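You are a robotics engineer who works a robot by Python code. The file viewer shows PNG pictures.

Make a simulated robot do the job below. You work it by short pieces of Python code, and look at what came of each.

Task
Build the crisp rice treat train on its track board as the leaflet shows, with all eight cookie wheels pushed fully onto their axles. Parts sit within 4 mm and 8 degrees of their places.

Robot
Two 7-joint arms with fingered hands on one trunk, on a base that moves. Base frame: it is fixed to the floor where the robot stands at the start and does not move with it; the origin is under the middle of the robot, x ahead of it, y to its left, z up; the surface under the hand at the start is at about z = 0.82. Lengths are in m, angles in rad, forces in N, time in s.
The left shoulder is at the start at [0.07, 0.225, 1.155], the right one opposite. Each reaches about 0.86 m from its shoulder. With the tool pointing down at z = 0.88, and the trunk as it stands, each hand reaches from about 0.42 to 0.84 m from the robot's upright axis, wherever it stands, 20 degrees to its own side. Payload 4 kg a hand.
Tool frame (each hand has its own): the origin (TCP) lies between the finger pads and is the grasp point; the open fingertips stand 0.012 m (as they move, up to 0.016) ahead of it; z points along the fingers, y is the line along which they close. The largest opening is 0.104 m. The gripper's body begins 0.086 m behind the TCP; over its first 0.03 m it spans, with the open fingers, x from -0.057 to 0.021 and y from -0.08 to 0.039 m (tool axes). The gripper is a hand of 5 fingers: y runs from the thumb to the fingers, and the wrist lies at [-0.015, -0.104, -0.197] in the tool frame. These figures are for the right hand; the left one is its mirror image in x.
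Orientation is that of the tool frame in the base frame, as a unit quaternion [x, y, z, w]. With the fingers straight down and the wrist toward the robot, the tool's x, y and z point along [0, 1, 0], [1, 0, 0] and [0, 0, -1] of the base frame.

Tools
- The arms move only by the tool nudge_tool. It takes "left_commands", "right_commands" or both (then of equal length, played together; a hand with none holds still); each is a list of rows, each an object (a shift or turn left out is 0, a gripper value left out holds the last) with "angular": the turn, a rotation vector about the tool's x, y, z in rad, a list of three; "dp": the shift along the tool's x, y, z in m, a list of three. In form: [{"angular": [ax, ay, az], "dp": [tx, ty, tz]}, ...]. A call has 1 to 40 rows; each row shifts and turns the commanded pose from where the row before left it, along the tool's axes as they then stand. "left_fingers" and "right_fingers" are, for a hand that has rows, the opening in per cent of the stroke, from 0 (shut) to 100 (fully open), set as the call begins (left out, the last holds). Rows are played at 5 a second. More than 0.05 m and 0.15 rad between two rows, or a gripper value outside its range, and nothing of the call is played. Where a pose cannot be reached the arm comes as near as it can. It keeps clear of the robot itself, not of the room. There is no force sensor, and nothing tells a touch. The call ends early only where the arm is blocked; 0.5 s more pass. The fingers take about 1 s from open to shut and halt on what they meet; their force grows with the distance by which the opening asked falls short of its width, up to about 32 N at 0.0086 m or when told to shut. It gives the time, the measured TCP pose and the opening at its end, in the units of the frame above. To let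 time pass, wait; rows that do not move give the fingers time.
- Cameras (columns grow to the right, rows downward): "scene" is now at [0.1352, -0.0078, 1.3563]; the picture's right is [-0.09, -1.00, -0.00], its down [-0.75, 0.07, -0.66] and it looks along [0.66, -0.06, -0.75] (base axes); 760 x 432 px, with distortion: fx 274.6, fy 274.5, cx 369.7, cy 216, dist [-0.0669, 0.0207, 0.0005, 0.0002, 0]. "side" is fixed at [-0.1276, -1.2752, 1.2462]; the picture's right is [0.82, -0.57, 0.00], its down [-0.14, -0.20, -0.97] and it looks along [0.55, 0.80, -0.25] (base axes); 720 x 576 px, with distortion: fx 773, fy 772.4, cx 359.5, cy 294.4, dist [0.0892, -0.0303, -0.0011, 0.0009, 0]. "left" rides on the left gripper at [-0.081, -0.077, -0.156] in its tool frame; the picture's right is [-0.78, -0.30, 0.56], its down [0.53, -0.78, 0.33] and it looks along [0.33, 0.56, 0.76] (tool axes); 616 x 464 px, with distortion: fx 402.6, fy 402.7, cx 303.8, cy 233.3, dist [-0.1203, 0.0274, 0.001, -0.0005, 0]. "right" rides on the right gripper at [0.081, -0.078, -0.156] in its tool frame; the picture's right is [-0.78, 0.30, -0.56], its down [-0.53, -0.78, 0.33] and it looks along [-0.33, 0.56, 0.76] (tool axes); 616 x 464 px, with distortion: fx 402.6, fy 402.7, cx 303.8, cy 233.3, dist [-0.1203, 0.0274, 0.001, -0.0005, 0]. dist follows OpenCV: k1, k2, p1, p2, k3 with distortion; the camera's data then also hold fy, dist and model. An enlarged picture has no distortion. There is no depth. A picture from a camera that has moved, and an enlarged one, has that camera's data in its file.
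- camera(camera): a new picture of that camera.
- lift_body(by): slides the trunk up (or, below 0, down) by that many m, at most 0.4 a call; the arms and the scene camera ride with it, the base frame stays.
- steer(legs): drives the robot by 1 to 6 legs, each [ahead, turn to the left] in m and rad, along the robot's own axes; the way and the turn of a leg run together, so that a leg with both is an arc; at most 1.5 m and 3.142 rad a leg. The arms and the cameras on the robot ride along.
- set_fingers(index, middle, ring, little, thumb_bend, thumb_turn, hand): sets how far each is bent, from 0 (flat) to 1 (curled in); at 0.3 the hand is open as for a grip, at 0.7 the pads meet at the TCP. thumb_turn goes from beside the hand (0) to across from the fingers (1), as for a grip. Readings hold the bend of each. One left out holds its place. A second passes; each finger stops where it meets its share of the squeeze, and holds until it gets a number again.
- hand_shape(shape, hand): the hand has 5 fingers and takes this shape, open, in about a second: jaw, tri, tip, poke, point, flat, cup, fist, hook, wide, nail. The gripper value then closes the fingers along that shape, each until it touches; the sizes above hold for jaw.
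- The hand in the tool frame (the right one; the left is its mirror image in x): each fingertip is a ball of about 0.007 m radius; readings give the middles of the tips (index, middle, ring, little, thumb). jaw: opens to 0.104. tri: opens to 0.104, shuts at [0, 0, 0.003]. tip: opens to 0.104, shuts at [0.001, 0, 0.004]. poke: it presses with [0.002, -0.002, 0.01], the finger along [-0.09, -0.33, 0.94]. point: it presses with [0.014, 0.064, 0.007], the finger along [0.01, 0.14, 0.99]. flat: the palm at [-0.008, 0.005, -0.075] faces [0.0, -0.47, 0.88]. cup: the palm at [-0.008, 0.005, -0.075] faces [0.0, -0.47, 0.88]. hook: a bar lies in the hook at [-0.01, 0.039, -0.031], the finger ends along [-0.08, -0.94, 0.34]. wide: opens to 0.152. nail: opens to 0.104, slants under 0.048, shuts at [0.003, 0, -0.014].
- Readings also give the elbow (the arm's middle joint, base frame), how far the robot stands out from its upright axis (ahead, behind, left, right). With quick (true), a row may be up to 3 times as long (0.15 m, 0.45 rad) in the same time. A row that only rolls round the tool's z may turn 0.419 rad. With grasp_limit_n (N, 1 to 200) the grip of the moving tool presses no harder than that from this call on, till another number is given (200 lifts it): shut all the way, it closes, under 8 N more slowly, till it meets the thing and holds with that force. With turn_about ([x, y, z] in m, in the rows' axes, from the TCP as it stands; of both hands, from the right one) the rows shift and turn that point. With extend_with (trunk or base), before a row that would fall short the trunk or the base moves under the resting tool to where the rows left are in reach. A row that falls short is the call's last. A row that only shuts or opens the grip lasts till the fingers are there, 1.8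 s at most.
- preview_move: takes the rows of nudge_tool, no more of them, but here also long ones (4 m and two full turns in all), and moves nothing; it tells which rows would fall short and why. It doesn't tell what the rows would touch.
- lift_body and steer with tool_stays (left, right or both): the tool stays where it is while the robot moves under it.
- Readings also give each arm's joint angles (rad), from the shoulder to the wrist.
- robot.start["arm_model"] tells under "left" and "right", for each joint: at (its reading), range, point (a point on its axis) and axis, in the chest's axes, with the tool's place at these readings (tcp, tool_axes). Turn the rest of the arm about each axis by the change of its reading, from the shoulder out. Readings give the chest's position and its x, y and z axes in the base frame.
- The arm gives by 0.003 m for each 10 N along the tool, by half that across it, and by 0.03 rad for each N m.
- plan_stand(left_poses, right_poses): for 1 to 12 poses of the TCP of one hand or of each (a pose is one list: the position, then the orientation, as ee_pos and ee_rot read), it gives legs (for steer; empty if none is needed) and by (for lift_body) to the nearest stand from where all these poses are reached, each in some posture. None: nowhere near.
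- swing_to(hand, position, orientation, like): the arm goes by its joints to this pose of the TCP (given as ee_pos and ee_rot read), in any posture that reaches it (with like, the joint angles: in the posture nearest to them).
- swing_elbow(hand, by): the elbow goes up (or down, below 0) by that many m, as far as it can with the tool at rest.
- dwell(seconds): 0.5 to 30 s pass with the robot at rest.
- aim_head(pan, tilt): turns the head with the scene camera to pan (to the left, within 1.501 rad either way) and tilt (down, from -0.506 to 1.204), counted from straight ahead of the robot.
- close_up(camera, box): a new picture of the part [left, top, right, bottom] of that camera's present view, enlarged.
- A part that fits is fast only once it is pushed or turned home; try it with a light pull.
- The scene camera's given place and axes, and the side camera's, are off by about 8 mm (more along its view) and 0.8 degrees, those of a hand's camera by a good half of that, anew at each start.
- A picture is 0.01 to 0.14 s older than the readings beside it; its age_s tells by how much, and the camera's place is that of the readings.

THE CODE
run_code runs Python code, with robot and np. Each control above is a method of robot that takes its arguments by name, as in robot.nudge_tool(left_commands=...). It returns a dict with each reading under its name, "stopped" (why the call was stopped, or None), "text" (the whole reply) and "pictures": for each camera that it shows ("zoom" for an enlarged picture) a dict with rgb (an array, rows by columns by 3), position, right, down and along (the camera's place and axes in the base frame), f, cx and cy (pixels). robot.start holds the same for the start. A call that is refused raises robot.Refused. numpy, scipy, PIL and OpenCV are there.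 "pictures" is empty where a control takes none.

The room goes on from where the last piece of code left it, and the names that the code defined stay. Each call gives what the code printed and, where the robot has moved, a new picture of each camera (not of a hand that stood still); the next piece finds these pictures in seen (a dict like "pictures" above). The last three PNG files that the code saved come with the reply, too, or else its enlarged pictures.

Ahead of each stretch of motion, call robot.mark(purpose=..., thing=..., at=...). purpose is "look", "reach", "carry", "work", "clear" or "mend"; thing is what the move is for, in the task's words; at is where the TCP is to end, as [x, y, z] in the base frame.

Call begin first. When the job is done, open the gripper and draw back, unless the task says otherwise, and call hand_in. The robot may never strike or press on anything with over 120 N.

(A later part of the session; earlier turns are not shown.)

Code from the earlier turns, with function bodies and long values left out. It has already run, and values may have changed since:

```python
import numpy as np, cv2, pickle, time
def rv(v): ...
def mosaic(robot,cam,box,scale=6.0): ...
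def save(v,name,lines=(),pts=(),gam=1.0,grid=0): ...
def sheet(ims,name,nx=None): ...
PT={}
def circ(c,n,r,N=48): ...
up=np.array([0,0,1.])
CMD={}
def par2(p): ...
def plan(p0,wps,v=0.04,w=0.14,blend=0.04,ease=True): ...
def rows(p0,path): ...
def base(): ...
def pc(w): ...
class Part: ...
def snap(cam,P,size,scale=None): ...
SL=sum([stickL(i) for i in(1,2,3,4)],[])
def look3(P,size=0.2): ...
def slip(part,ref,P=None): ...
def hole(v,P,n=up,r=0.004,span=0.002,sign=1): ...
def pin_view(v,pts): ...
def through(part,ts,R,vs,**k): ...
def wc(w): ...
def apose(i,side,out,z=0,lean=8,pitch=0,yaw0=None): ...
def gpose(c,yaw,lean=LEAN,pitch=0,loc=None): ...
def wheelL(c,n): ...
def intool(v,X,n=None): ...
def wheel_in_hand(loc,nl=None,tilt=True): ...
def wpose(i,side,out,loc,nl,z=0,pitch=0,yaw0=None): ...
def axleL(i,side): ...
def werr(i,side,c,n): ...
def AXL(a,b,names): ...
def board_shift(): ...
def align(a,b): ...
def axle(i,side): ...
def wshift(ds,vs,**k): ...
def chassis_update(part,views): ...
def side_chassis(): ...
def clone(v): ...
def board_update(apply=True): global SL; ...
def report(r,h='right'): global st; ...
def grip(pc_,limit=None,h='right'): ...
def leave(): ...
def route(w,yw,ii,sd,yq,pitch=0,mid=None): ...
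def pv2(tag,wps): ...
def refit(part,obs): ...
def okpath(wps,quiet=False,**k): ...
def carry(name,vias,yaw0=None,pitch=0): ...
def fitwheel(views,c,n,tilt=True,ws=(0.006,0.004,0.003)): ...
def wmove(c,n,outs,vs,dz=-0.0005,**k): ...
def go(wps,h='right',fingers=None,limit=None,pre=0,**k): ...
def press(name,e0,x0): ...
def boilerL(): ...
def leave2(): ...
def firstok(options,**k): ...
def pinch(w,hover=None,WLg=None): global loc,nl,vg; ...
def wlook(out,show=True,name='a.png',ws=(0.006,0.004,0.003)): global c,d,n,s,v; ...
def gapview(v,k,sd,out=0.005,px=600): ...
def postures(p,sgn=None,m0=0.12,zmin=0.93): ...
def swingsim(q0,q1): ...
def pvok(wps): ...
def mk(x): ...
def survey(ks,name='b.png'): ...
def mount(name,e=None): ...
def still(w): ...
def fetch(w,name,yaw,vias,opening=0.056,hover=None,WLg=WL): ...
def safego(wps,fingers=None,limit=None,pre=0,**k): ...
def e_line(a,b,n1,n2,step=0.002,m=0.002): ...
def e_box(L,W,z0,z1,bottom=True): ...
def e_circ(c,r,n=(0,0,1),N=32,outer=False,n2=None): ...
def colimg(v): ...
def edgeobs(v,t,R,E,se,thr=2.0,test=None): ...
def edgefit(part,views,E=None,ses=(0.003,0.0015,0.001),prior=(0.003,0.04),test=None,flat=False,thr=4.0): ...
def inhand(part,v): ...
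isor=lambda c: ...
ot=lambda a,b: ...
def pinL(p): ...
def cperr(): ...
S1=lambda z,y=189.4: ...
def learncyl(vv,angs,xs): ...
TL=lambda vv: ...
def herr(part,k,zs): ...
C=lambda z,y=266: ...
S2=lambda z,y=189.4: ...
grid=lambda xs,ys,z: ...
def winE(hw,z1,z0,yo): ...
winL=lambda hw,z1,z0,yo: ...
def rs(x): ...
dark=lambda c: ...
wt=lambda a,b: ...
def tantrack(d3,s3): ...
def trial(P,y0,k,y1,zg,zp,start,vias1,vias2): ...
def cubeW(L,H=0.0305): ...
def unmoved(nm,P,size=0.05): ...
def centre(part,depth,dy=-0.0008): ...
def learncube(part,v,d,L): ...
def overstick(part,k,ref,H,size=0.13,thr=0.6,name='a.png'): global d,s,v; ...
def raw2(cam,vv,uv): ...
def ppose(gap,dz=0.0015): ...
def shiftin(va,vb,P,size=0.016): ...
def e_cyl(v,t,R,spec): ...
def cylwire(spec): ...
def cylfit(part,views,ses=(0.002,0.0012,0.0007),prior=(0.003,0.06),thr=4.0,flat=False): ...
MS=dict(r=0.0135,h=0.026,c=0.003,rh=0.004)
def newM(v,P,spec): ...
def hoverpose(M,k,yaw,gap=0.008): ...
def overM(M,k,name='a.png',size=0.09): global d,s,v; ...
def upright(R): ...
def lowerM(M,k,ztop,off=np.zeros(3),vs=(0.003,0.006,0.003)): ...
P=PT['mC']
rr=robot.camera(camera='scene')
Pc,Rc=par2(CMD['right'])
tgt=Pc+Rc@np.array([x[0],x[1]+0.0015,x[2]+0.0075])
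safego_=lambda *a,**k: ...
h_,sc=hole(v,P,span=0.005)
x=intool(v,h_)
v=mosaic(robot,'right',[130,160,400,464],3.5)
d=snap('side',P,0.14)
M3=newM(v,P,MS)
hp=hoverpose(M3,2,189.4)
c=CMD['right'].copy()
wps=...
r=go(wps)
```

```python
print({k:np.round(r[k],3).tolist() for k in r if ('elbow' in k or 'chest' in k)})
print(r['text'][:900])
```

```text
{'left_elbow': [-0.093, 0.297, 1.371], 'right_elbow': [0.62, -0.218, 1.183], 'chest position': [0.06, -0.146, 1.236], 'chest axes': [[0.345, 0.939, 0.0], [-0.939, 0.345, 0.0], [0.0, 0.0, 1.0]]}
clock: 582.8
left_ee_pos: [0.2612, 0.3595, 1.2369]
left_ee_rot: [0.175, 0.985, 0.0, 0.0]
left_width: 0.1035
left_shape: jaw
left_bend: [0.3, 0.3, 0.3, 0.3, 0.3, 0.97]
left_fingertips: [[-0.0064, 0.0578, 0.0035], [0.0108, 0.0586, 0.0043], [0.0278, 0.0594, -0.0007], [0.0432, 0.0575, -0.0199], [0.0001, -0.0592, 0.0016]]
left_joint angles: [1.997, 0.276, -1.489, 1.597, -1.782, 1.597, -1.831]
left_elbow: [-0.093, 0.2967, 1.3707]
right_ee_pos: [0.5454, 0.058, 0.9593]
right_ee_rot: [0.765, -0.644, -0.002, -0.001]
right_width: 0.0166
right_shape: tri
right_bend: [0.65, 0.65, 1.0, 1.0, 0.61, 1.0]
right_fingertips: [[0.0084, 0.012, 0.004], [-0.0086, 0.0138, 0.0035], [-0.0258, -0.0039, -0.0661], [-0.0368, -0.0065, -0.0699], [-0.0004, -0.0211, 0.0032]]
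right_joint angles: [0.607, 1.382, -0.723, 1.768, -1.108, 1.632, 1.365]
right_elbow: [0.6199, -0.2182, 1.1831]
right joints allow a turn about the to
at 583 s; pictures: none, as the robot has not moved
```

```python
M3.R=rv(0.4*np.cross(M3.R[:,2],up))@M3.R
r=lowerM(M3,2,0.9252)
M3.hold(); overM(M3,2)
```

```text
t584.9  [0.55   0.06   0.9203] err [0.6 0.  1.8] rot 0.5 w 0.0166 q [ 0.6  1.3 -0.8  1.7 -1.2  1.6  1.3] m0.40
  in hand [ 1.5 -1.3 -4.9]
  locate right 7 d [ 0.5  0.7 -0.3 -0.7  0.4 -0. ] med 0.4
  locate scene 25 d [-0.   0.  -0.2 -0.1  0.3  0.2] med 0.16
  cyl [155] med mm 0.07 t [0.5522 0.0603 0.9264] axis deg [ 0.2 -0.1]
  hand cam only; in hand [-0.4 -3.2 -6.5]
   z+0.000 along -1.3 across 0.8 above tip -6.0
   z-0.026 along -1.4 across 0.7 above tip -32.0
   yaw off -17.9
at 585 s; pictures: scene, right, side, a.png
```

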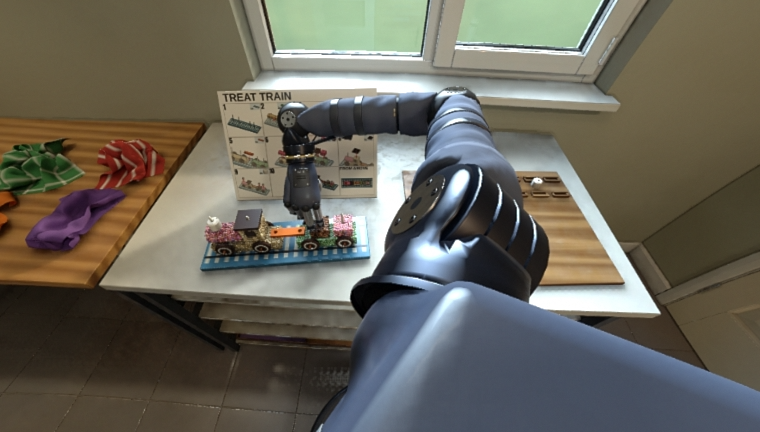

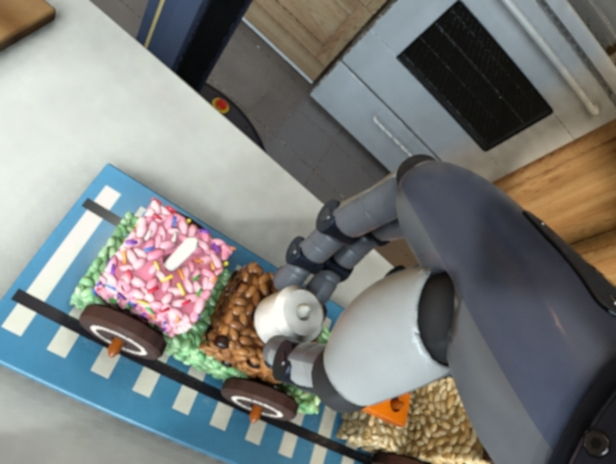

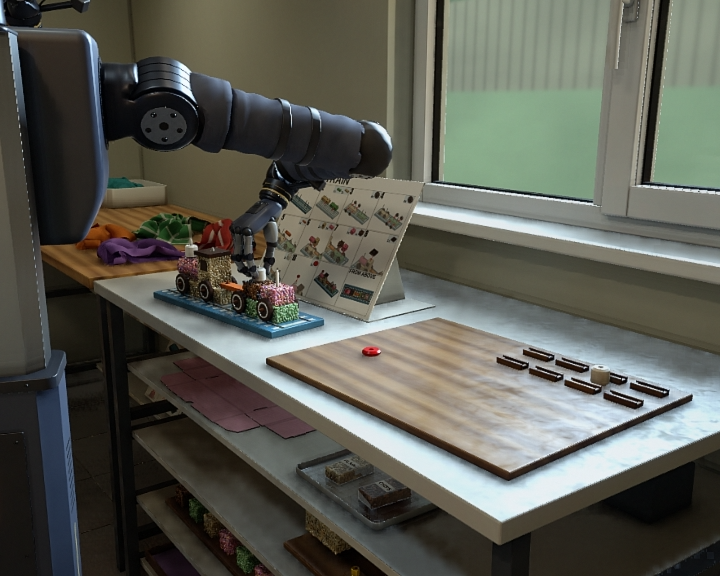

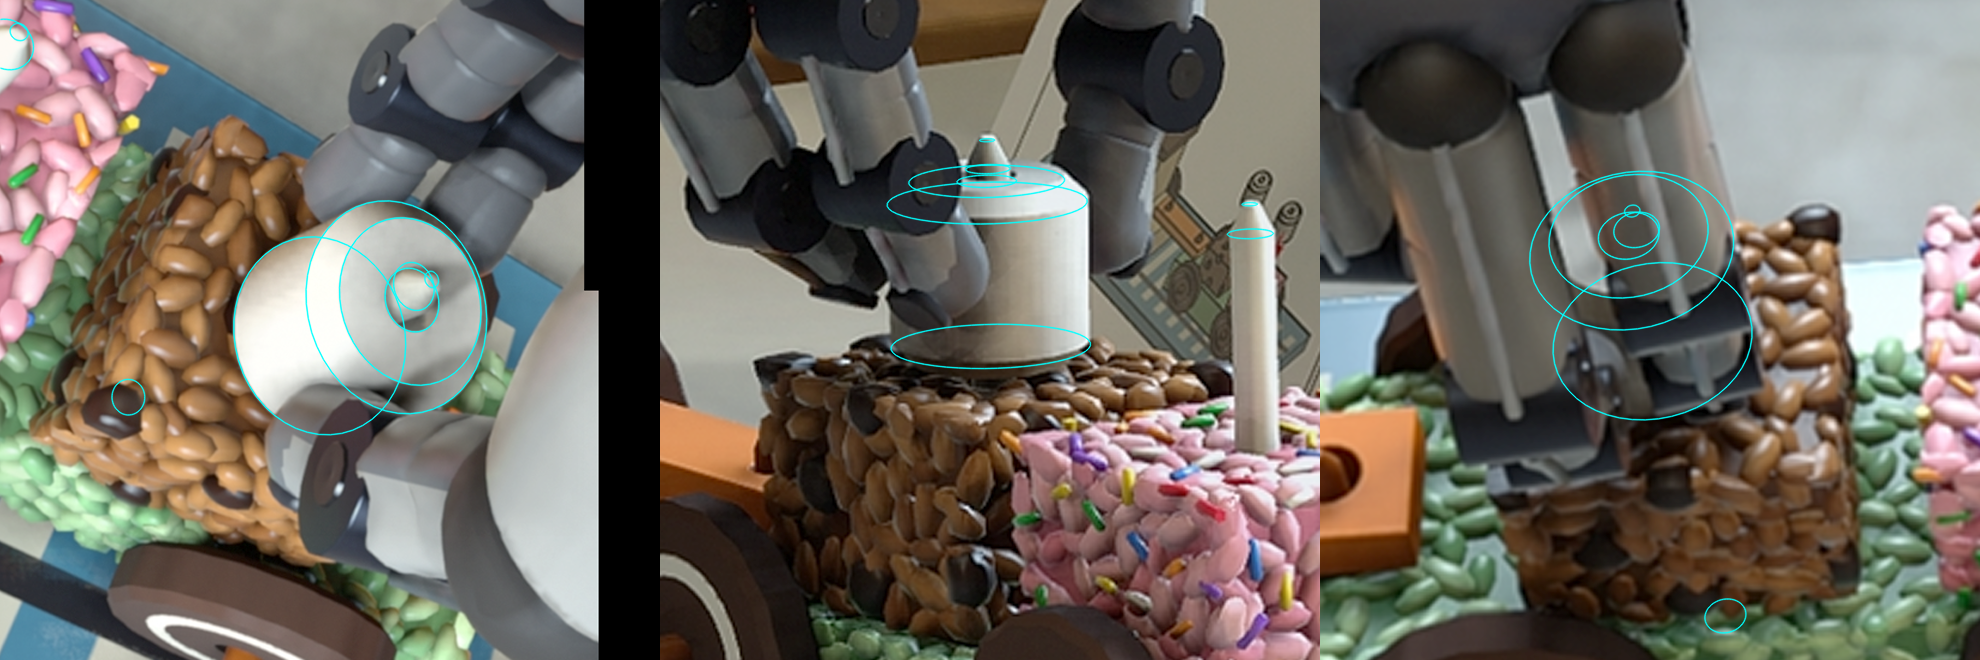

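```python
c=CMD['right'].copy()
robot.mark(purpose='clear',thing='marshmallow',at=[float(c[0]),float(c[1]),0.97])
grip(pc(0.046))
v,d,s=look3(M3.t-[0,0,0.02],0.16); cylfit(M3,[v],ses=(0.003,0.002,0.001,0.0007),prior=(0.002,0.05)); herr(M3,2,(0,-0.026))
sheet([save(vv.around(M3.w([0,0,-0.02]),0.09,660),None,lines=M3.lines()+SL,gam=0.8) for vv in(v,d,s)],'a.png')
P=PT['mB']; d2=snap('side',P,0.25); s2=snap('scene',P,0.3); s2.d=s.d.copy()
def topdown(vv,P,z,half=0.08,res=0.00025):
    g=np.arange(-half,half,res); G=np.zeros((len(g),len(g),3)); G[...,0]=P[0]-g[:,None]; G[...,1]=P[1]-g[None,:]; G[...,2]=z
    q=vv.proj(G).astype(np.float32); im=cv2.remap(vv.rgb,q[...,0],q[...,1],cv2.INTER_LINEAR); im=(255*(im/255.)**0.6).astype(np.uint8); m=len(g)//2
    for rr_ in (0.0135,0.04): cv2.circle(im,(m,m),int(rr_/res),(0,255,255),1)
    return im
from PIL import Image
Image.fromarray(np.hstack([topdown(d2,P,0.844),topdown(s2,P,0.844),topdown(s2,P,0.833)])).save('b.png')
st=[[c[0],c[1],0.97,c[3],0,0]]
for y0 in (250,260,270,280,290,300,310):
    trial(P,y0,3,189.4,0.853,0.919,st,{'d':[[0.60,-0.2,0.975,(189.4+y0)/2,0,0]]},{'d':[[0.62,-0.25,0.975,(189.4+y0)/2,0,0]]})
```

```text
t586.4  [0.5499 0.0599 0.9205] err [ 0.5 -0.1  2. ] rot 0.5 w 0.047 q [ 0.6  1.3 -0.8  1.7 -1.2  1.6  1.3] m0.40
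  locate right 6 d [ 0.4  0.7 -0.3 -0.9  0.5  0.1] med 0.37
  locate scene 25 d [-0.1  0.  -0.2 -0.   0.3  0. ] med 0.12
  cyl [168] med mm 0.07 t [0.552  0.0603 0.9269] axis deg [-0.2  0.2]
   z+0.000 along -1.4 across 0.7 above tip -5.5
   z-0.026 along -1.3 across 0.8 above tip -31.5
   yaw off -17.9
250 189.4 ['d/d OK']
260 189.4 ['d/d OK']
270 189.4 ['d/d OK']
280 189.4 ['d/d OK']
290 189.4 ['d/d OK']
300 189.4 ['d/d OK']
310 189.4 ['d/d OK']
at 586 s; pictures: scene, right, side, a.png, b.png
```

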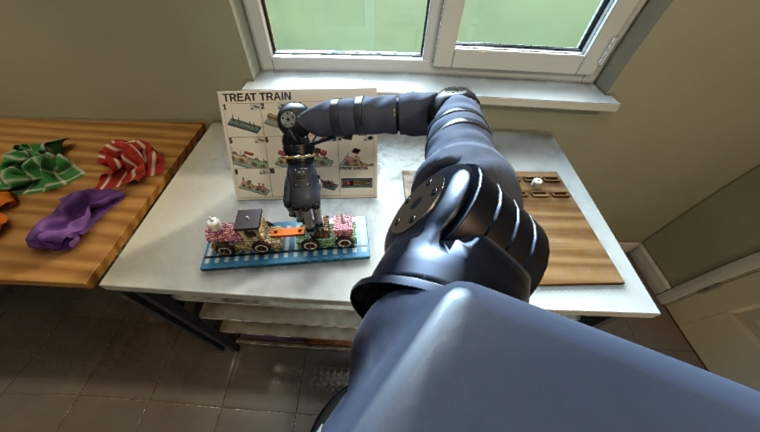

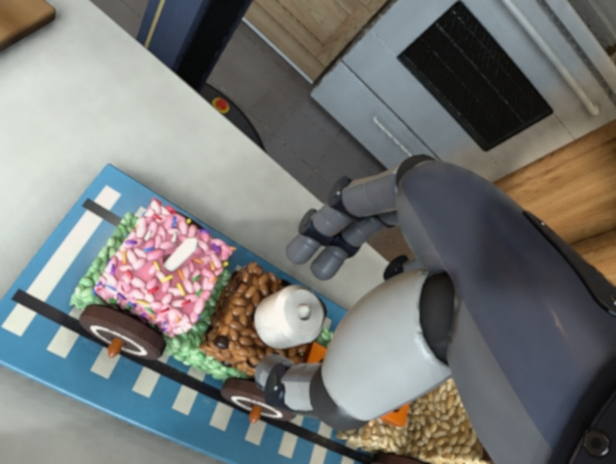

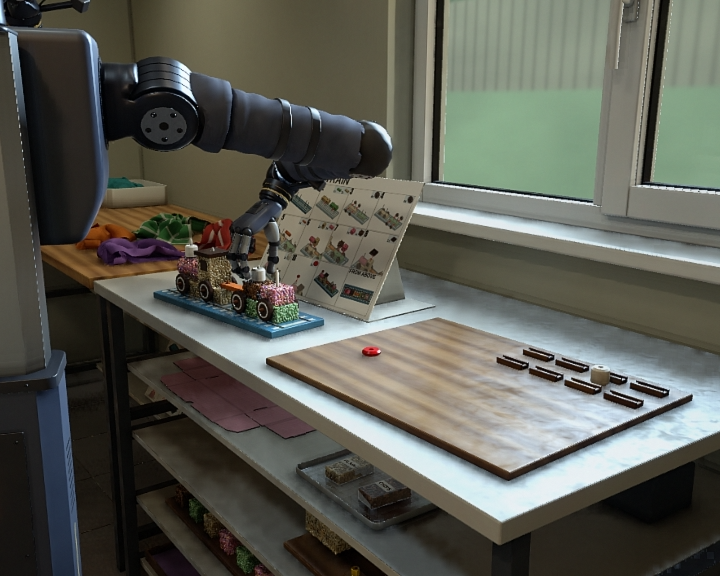

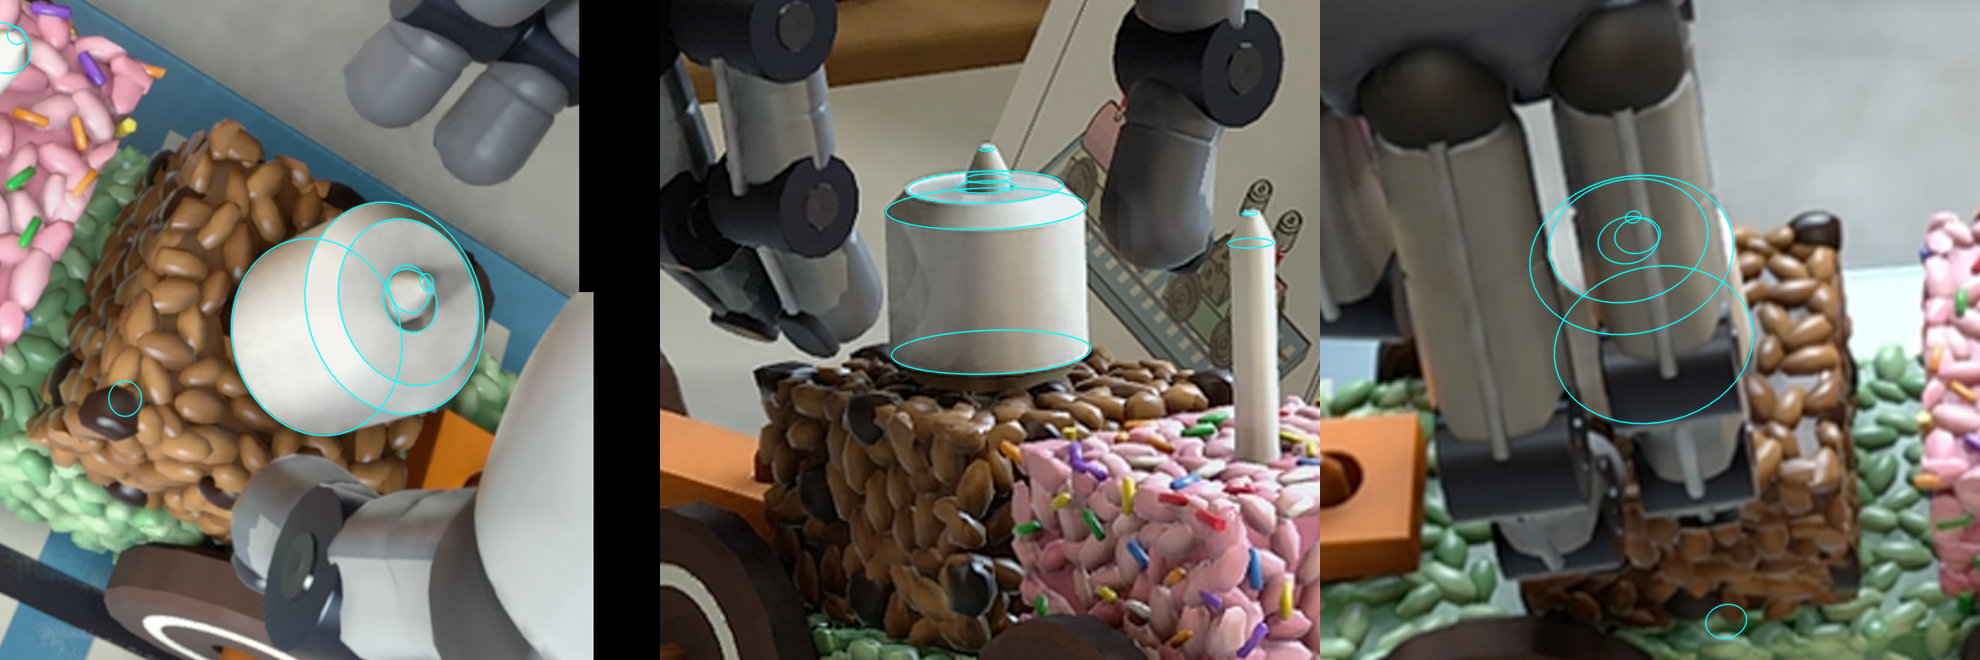

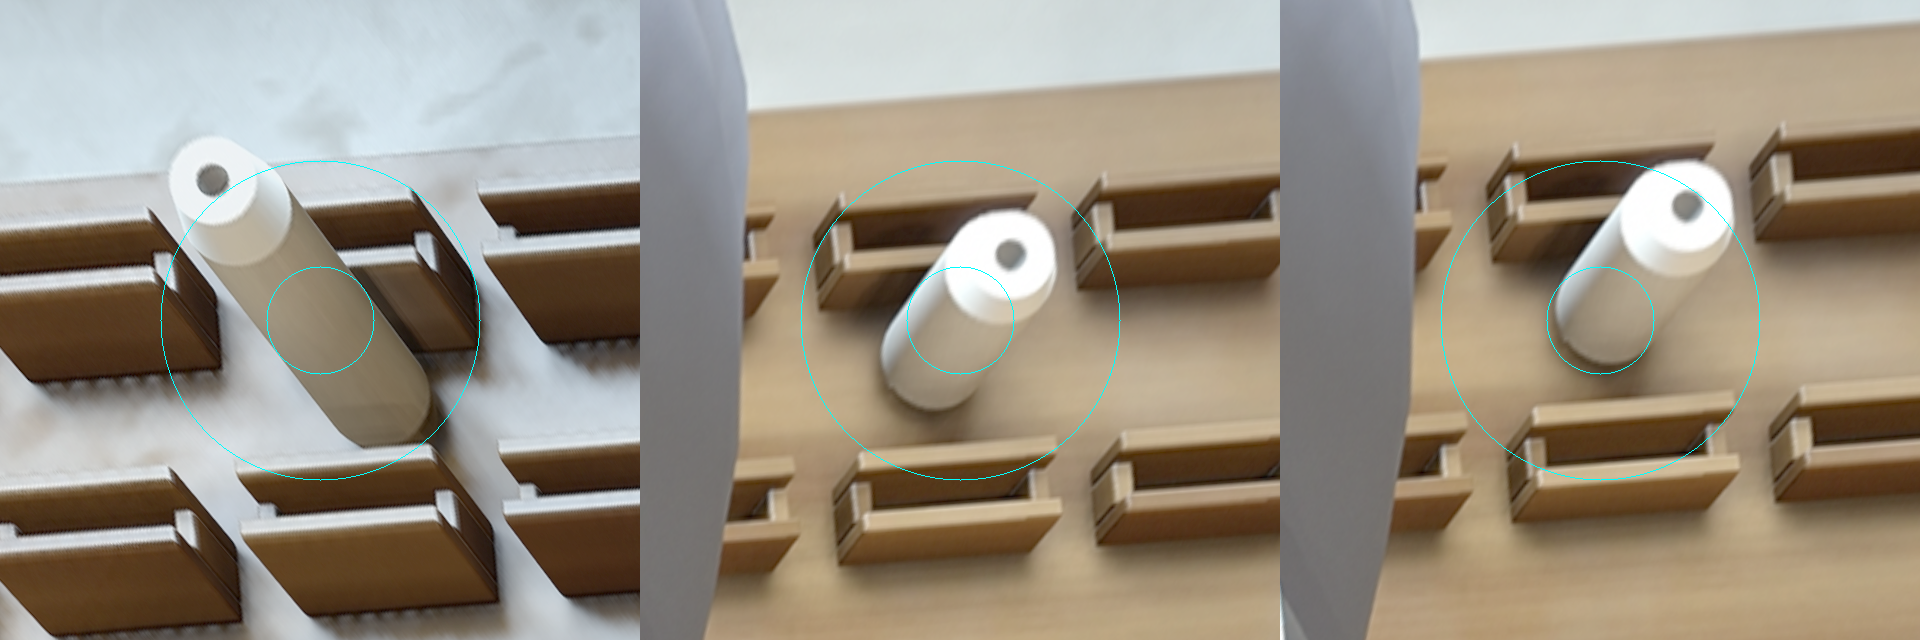

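```python
P=PT['mB']; c=CMD['right'].copy(); y0=265
wps=[[c[0],c[1],0.968,c[3],0,0,0.014],[0.60,-0.2,0.975,226,0,0],[P[0]-0.025,P[1]+0.03,0.93,y0-2,0,0],[P[0]-0.001,P[1]+0.001,0.882,y0,0,0]]
assert okpath(wps) and pvok(wps+[[P[0],P[1],0.85,y0,0,0]])[0]==99
robot.mark(purpose='reach',thing='marshmallow',at=[float(P[0]),float(P[1]),0.854])
r=go(wps)
v=mosaic(robot,'right',[130,160,400,464],3.5)
h_,sc=hole(v,P,span=0.006); print(h_,sc,intool(v,h_))
d=snap('side',P,0.14)
sheet([save(vv.around(P-[0,0,0.005],0.12,660),None,lines=[circ(h_,up,0.004),circ(h_,up,0.0135)],gam=0.8) for vv in(v,d)],'a.png')
```

```text
t591.3  [ 0.7995 -0.5661  0.8824] err [3.3 0.5 0.4] rot 0.6 w 0.047 q [ 1.1  1.9 -2.6  0.8 -1.1  0.8 -1.4] m0.02
[ 0.7979 -0.5679  0.8587] 44.209705 [-0.0031  0.0017  0.0225]
at 591 s; pictures: scene, right, side, a.png
```

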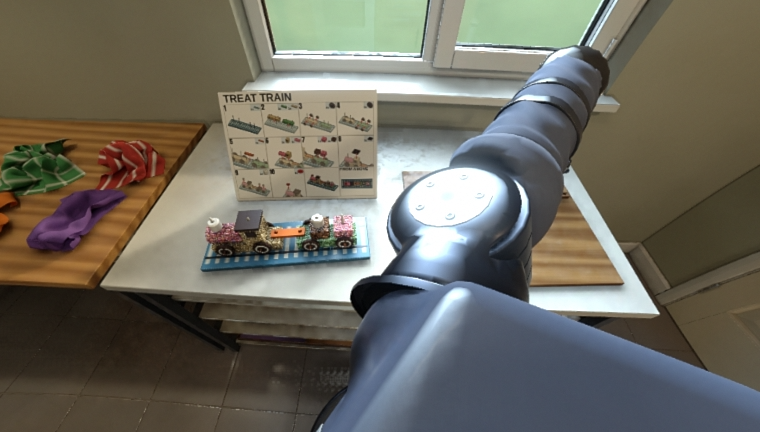

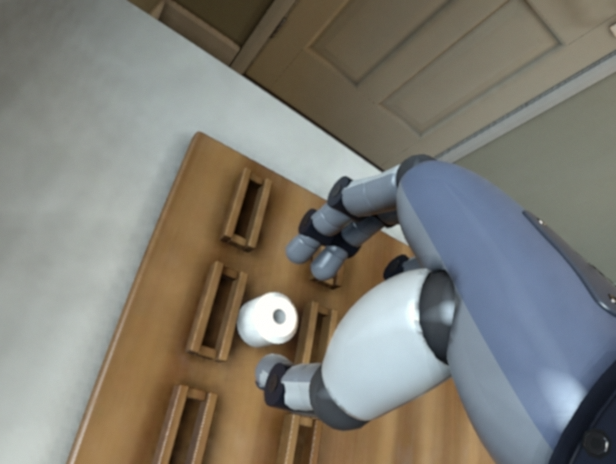

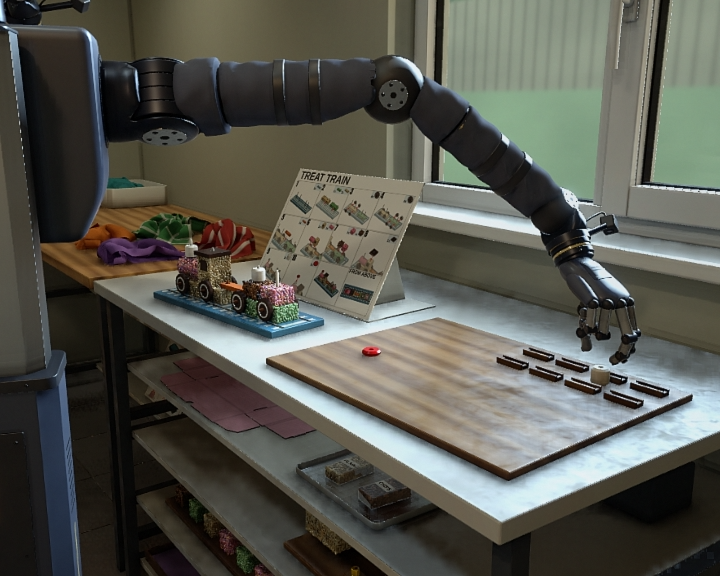

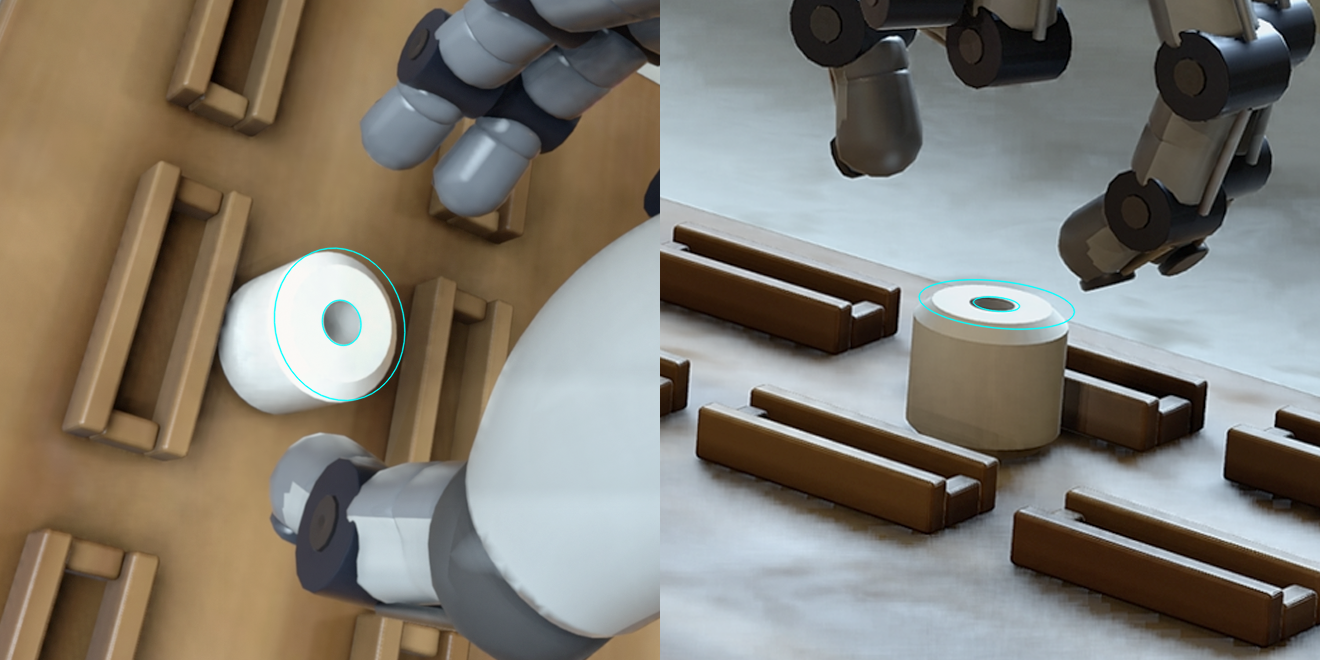

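```python
x=intool(v,h_); Pc,Rc=par2(CMD['right'])
tgt=Pc+Rc@np.array([x[0]-0.0003,x[1]+0.0025,x[2]+0.006]); print(tgt)
wps=[[tgt[0],tgt[1],0.868,y0,0,0,0.012],[*tgt,y0,0,0,0.010]]; assert okpath(wps)
r=go(wps)
v=mosaic(robot,'right',[130,160,400,464],3.5)
h_,sc=hole(v,P,span=0.005); x=intool(v,h_); print(h_,sc,x)
assert np.hypot(x[0],x[1]+0.002)<0.004 and -0.011<x[2]<-0.003
r=grip(0,8); print(np.round(r['right_fingertips'],4))
v=mosaic(robot,'right',[130,160,400,464],3.5); d=snap('side',P,0.14)
M4=newM(v,P,MS)
sheet([save(vv.around(P-[0,0,0.01],0.08,660),None,lines=M4.lines(),gam=0.8) for vv in(v,d)],'a.png')
```

```text
[ 0.7924 -0.5705  0.8535]
t592.5  [ 0.7958 -0.5725  0.8543] err [ 3.4 -2.   0.8] rot 0.6 w 0.047 q [ 1.6  2.  -2.6  0.7 -1.6  1.  -1.3] m-0.01
[ 0.7963 -0.5685  0.8587] 42.556942 [ 0.0001 -0.0034 -0.0046]
t594.2  [ 0.7953 -0.5724  0.854 ] err [ 2.9 -1.9  0.5] rot 0.6 w 0.0217 q [ 1.6  2.  -2.6  0.7 -1.6  1.  -1.3] m-0.01
[[ 0.0091  0.0156  0.0032]
 [-0.0076  0.0132  0.0042]
 [-0.025  -0.007  -0.0575]
 [-0.036  -0.0083 -0.0636]
 [-0.001  -0.021   0.0025]]
  cyl [156] med mm 0.07 t [ 0.7976 -0.5696  0.8595] axis deg [-1.2 -0.4]
  in hand [ 1.9 -2.3 -5.6] axis [-1.4  0.5]
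at 594 s; pictures: scene, right, side, a.png
```

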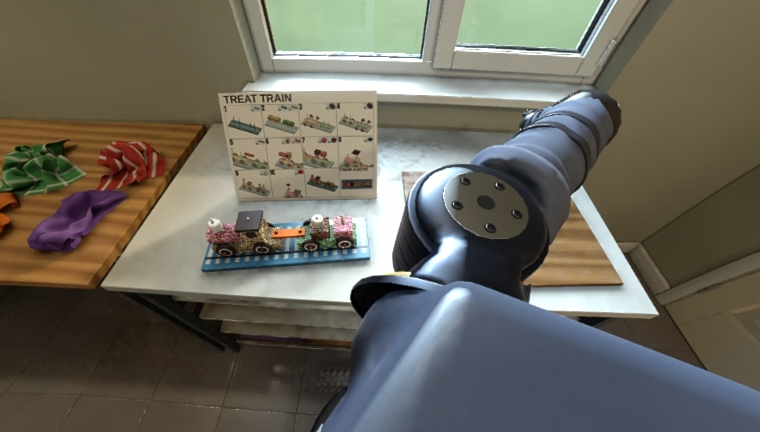

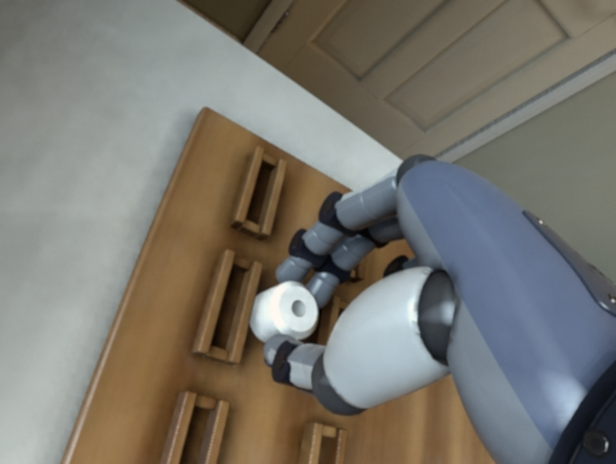

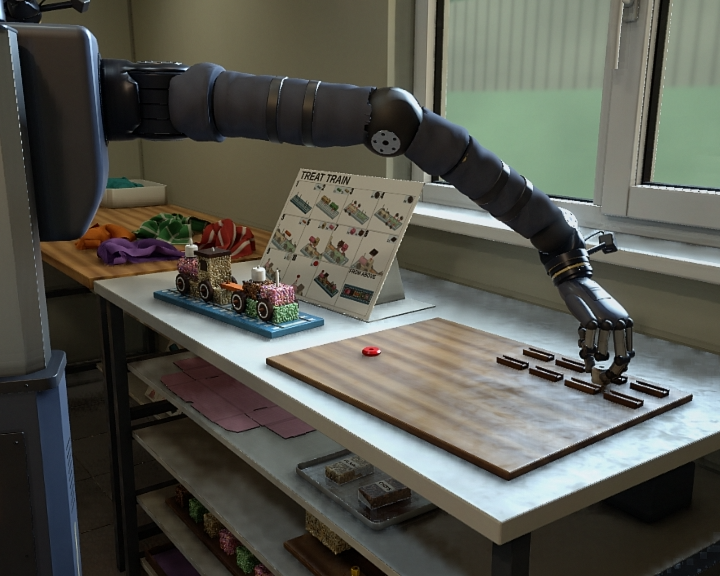

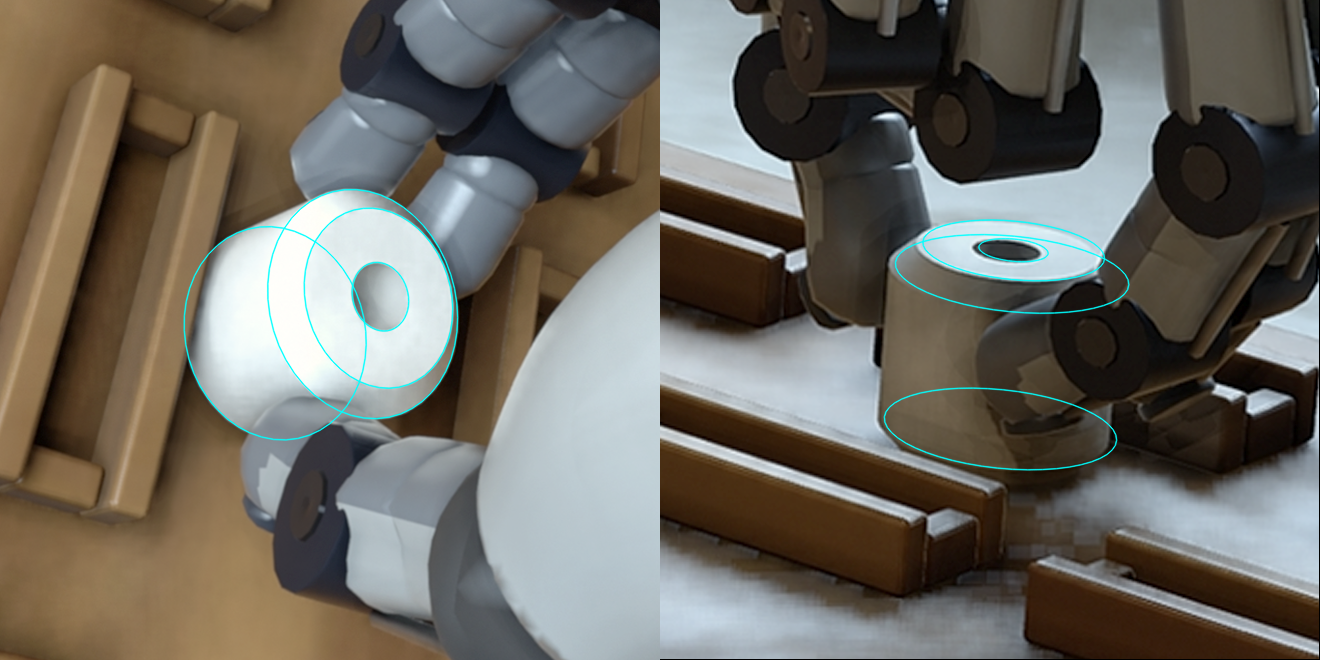

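```python
hp=hoverpose(M4,3,189.4); hp[1]+=0.001; c=CMD['right'].copy(); print(np.round(hp,4))
opts=[[[c[0]-0.001,c[1],0.885,c[3],0,0,0.010],[0.76,-0.51,0.935,260,0,0],[0.62,-0.25,0.975,ym,0,0],[hp[0]+0.004,hp[1]-0.025,0.972,190,0,0],[*hp,0.012]] for ym in (226,240,210)]
for wps in opts:
    a=pvok(wps+[[hp[0],hp[1],0.915,189.4,0,0]]); print(a)
    if a[0]==99 and okpath(wps): break
else: raise AssertionError
robot.mark(purpose='carry',thing='marshmallow',at=[float(hp[0]),float(hp[1]),0.919])
r=go(wps); print(r['right_elbow'])
overM(M4,3)
```

```text
[  0.5583   0.0044   0.9611 189.4      0.       0.    ]
(99, '')
t599.1  [0.5585 0.0022 0.9619] err [ 0.2 -2.2  0.8] rot 0.7 w 0.0179 q [ 1.1  1.6 -1.3  1.8 -1.   1.5  1.2] m0.48
[0.6116, -0.2642, 1.237]
  locate right 7 d [ 0.1  0.2 -0.3 -0.1  0.1 -0.6] med 0.34
  locate scene 24 d [-0.  -0.   0.1 -0.2  0.2  0.1] med 0.11
  cyl [153] med mm 0.08 t [0.5616 0.0004 0.9658] axis deg [0.1 0.7]
  hand cam only; in hand [ 2.2 -2.8 -4.8]
   z+0.000 along 1.5 across 0.4 above tip 33.1
   z-0.026 along 1.8 across 0.3 above tip 7.1
   yaw off 5.0
at 599 s; pictures: scene, right, side, a.png
```

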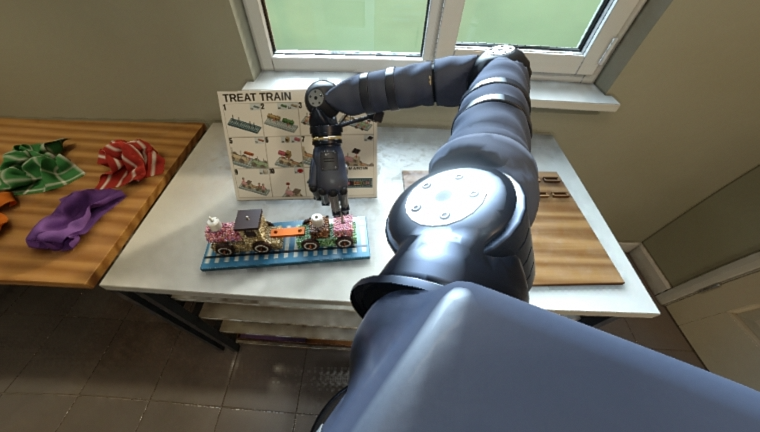

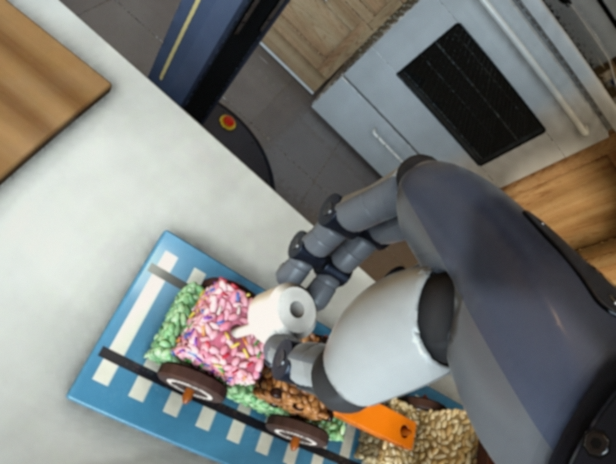

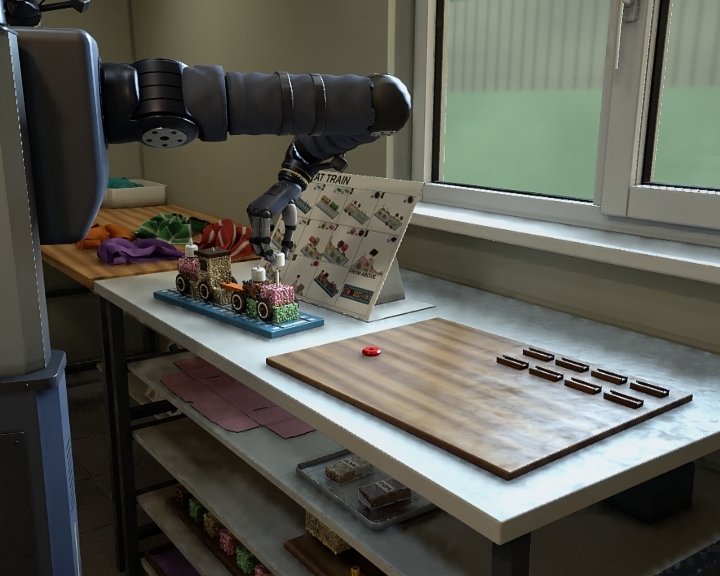

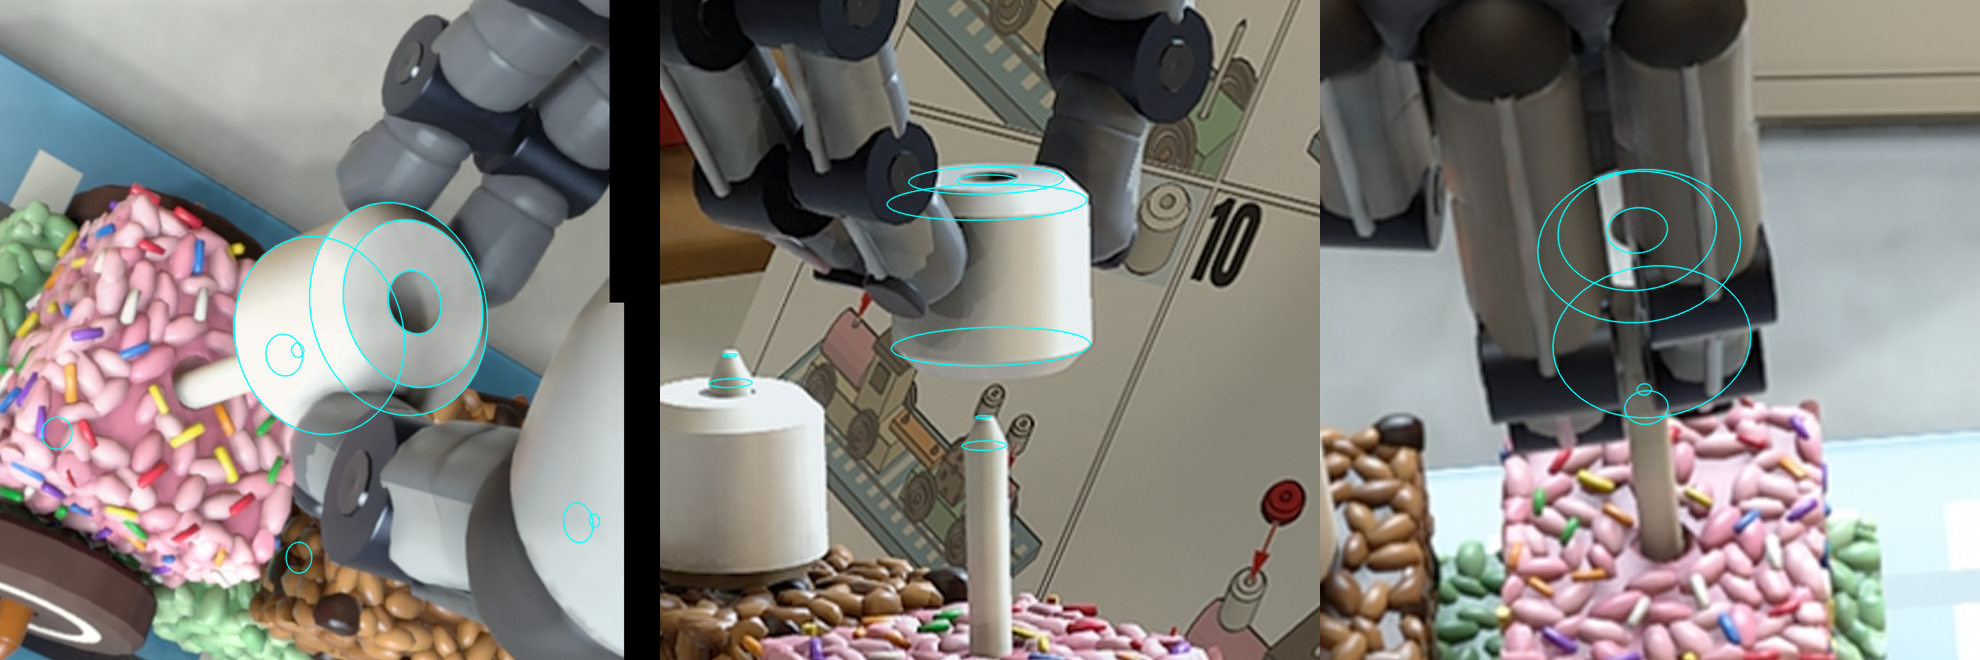

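```python
r=lowerM(M4,3,0.9252)
M4.hold(); overM(M4,3)
```

```text
t601.2  [0.558  0.0035 0.9217] err [ 0.3 -2.3  1.2] rot 0.4 w 0.0179 q [ 1.   1.6 -1.4  1.8 -1.   1.4  1.1] m0.58
  in hand [ 2.1 -2.6 -3.5]
  locate right 7 d [ 1.1 -0.6 -1.4  0.2  0.9 -0.7] med 0.65
  locate scene 20 d [-0.1 -0.1 -0.  -0.   0.3  0.2] med 0.13
  cyl [154] med mm 0.08 t [0.5606 0.0019 0.9261] axis deg [-0.5 -0.2]
  hand cam only; in hand [ 2.  -2.8 -5. ]
   z+0.000 along -0.1 across -0.3 above tip -6.6
   z-0.026 along -0.1 across -0.0 above tip -32.6
   yaw off 5.0
at 601 s; pictures: scene, right, side, a.png
```

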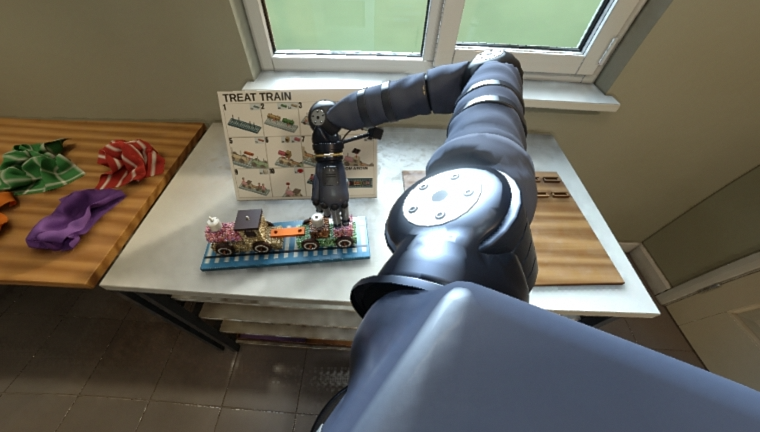

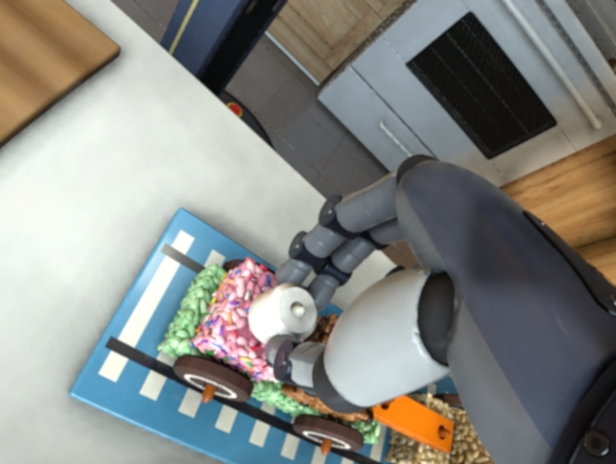

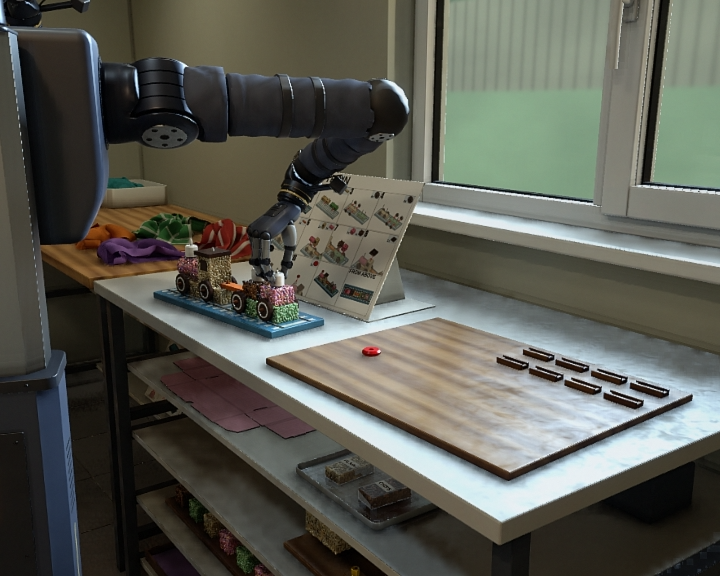

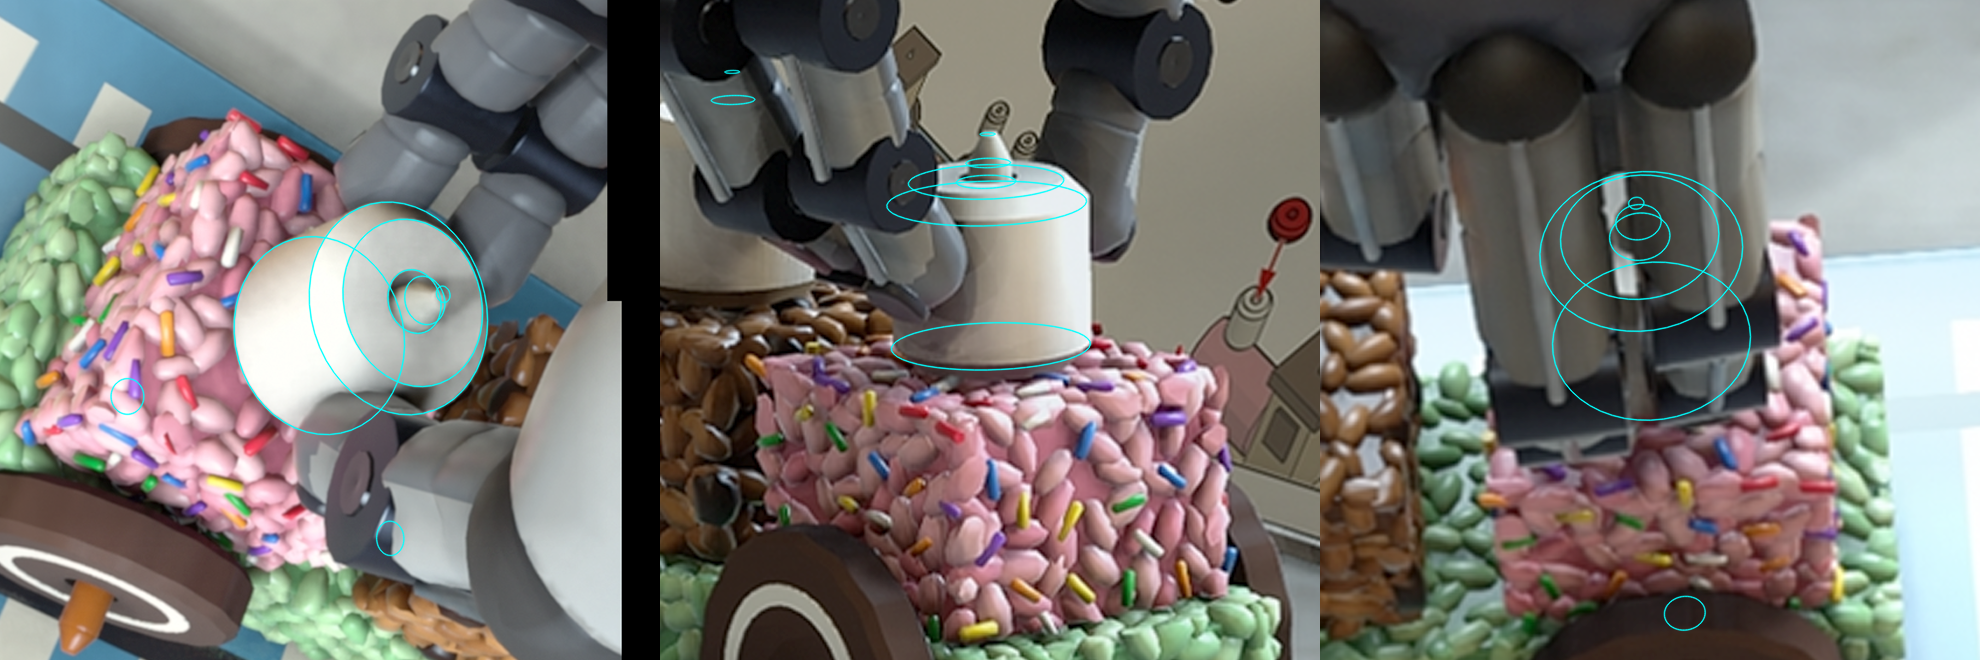

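```python
c=CMD['right'].copy()
robot.mark(purpose='clear',thing='marshmallow',at=[float(c[0]),float(c[1]),0.965])
grip(pc(0.046))
v,d,s=look3(M4.t-[0,0,0.02],0.16); cylfit(M4,[v],ses=(0.003,0.002,0.001,0.0007),prior=(0.002,0.05)); herr(M4,3,(0,-0.026))
sheet([save(vv.around(M4.w([0,0,-0.02]),0.09,660),None,lines=M4.lines()+SL,gam=0.8) for vv in(v,d,s)],'a.png')
P=PT['red']; d2=snap('side',P,0.1)
RS=dict(r=0.016,h=0.009,c=0.003,rh=0.004)
RD=Part(P,np.eye(3),cylwire(RS)); RD.spec=RS
sheet([save(d2.around(P-[0,0,0.004],0.05,900),None,gam=0.8),save(d2.around(P-[0,0,0.004],0.05,900),None,lines=RD.lines(),gam=0.8)],'b.png')
st=[[c[0],c[1],0.965,c[3],0,0]]
for y0 in (180,189.4,200,215,230):
    trial(P,y0,0,189.4,0.824,0.93,st,{'d':[[0.58,-0.1,0.96,(189.4+y0)/2,0,0]]},{'d':[[0.56,0.0,0.98,(189.4+y0)/2,0,0]]})
```

```text
t603.0  [0.5579 0.0036 0.922 ] err [ 0.2 -2.2  1.5] rot 0.6 w 0.0452 q [ 1.   1.6 -1.4  1.8 -1.   1.4  1.1] m0.58
  locate right 7 d [ 1.1 -0.6 -1.4  0.2  0.8 -0.8] med 0.63
  locate scene 20 d [-0.1 -0.  -0.  -0.   0.3  0.2] med 0.15
  cyl [155] med mm 0.08 t [0.5609 0.0017 0.9262] axis deg [-0.3 -0.1]
   z+0.000 along 0.2 across -0.0 above tip -6.5
   z-0.026 along 0.2 across 0.1 above tip -32.5
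   yaw off 5.0
180 189.4 ['d/d OK']
189.4 189.4 ['d/d OK']
200 189.4 ['d/d OK']
215 189.4 ['d/d OK']
230 189.4 ['d/d OK']
at 603 s; pictures: scene, right, side, a.png, b.png
```

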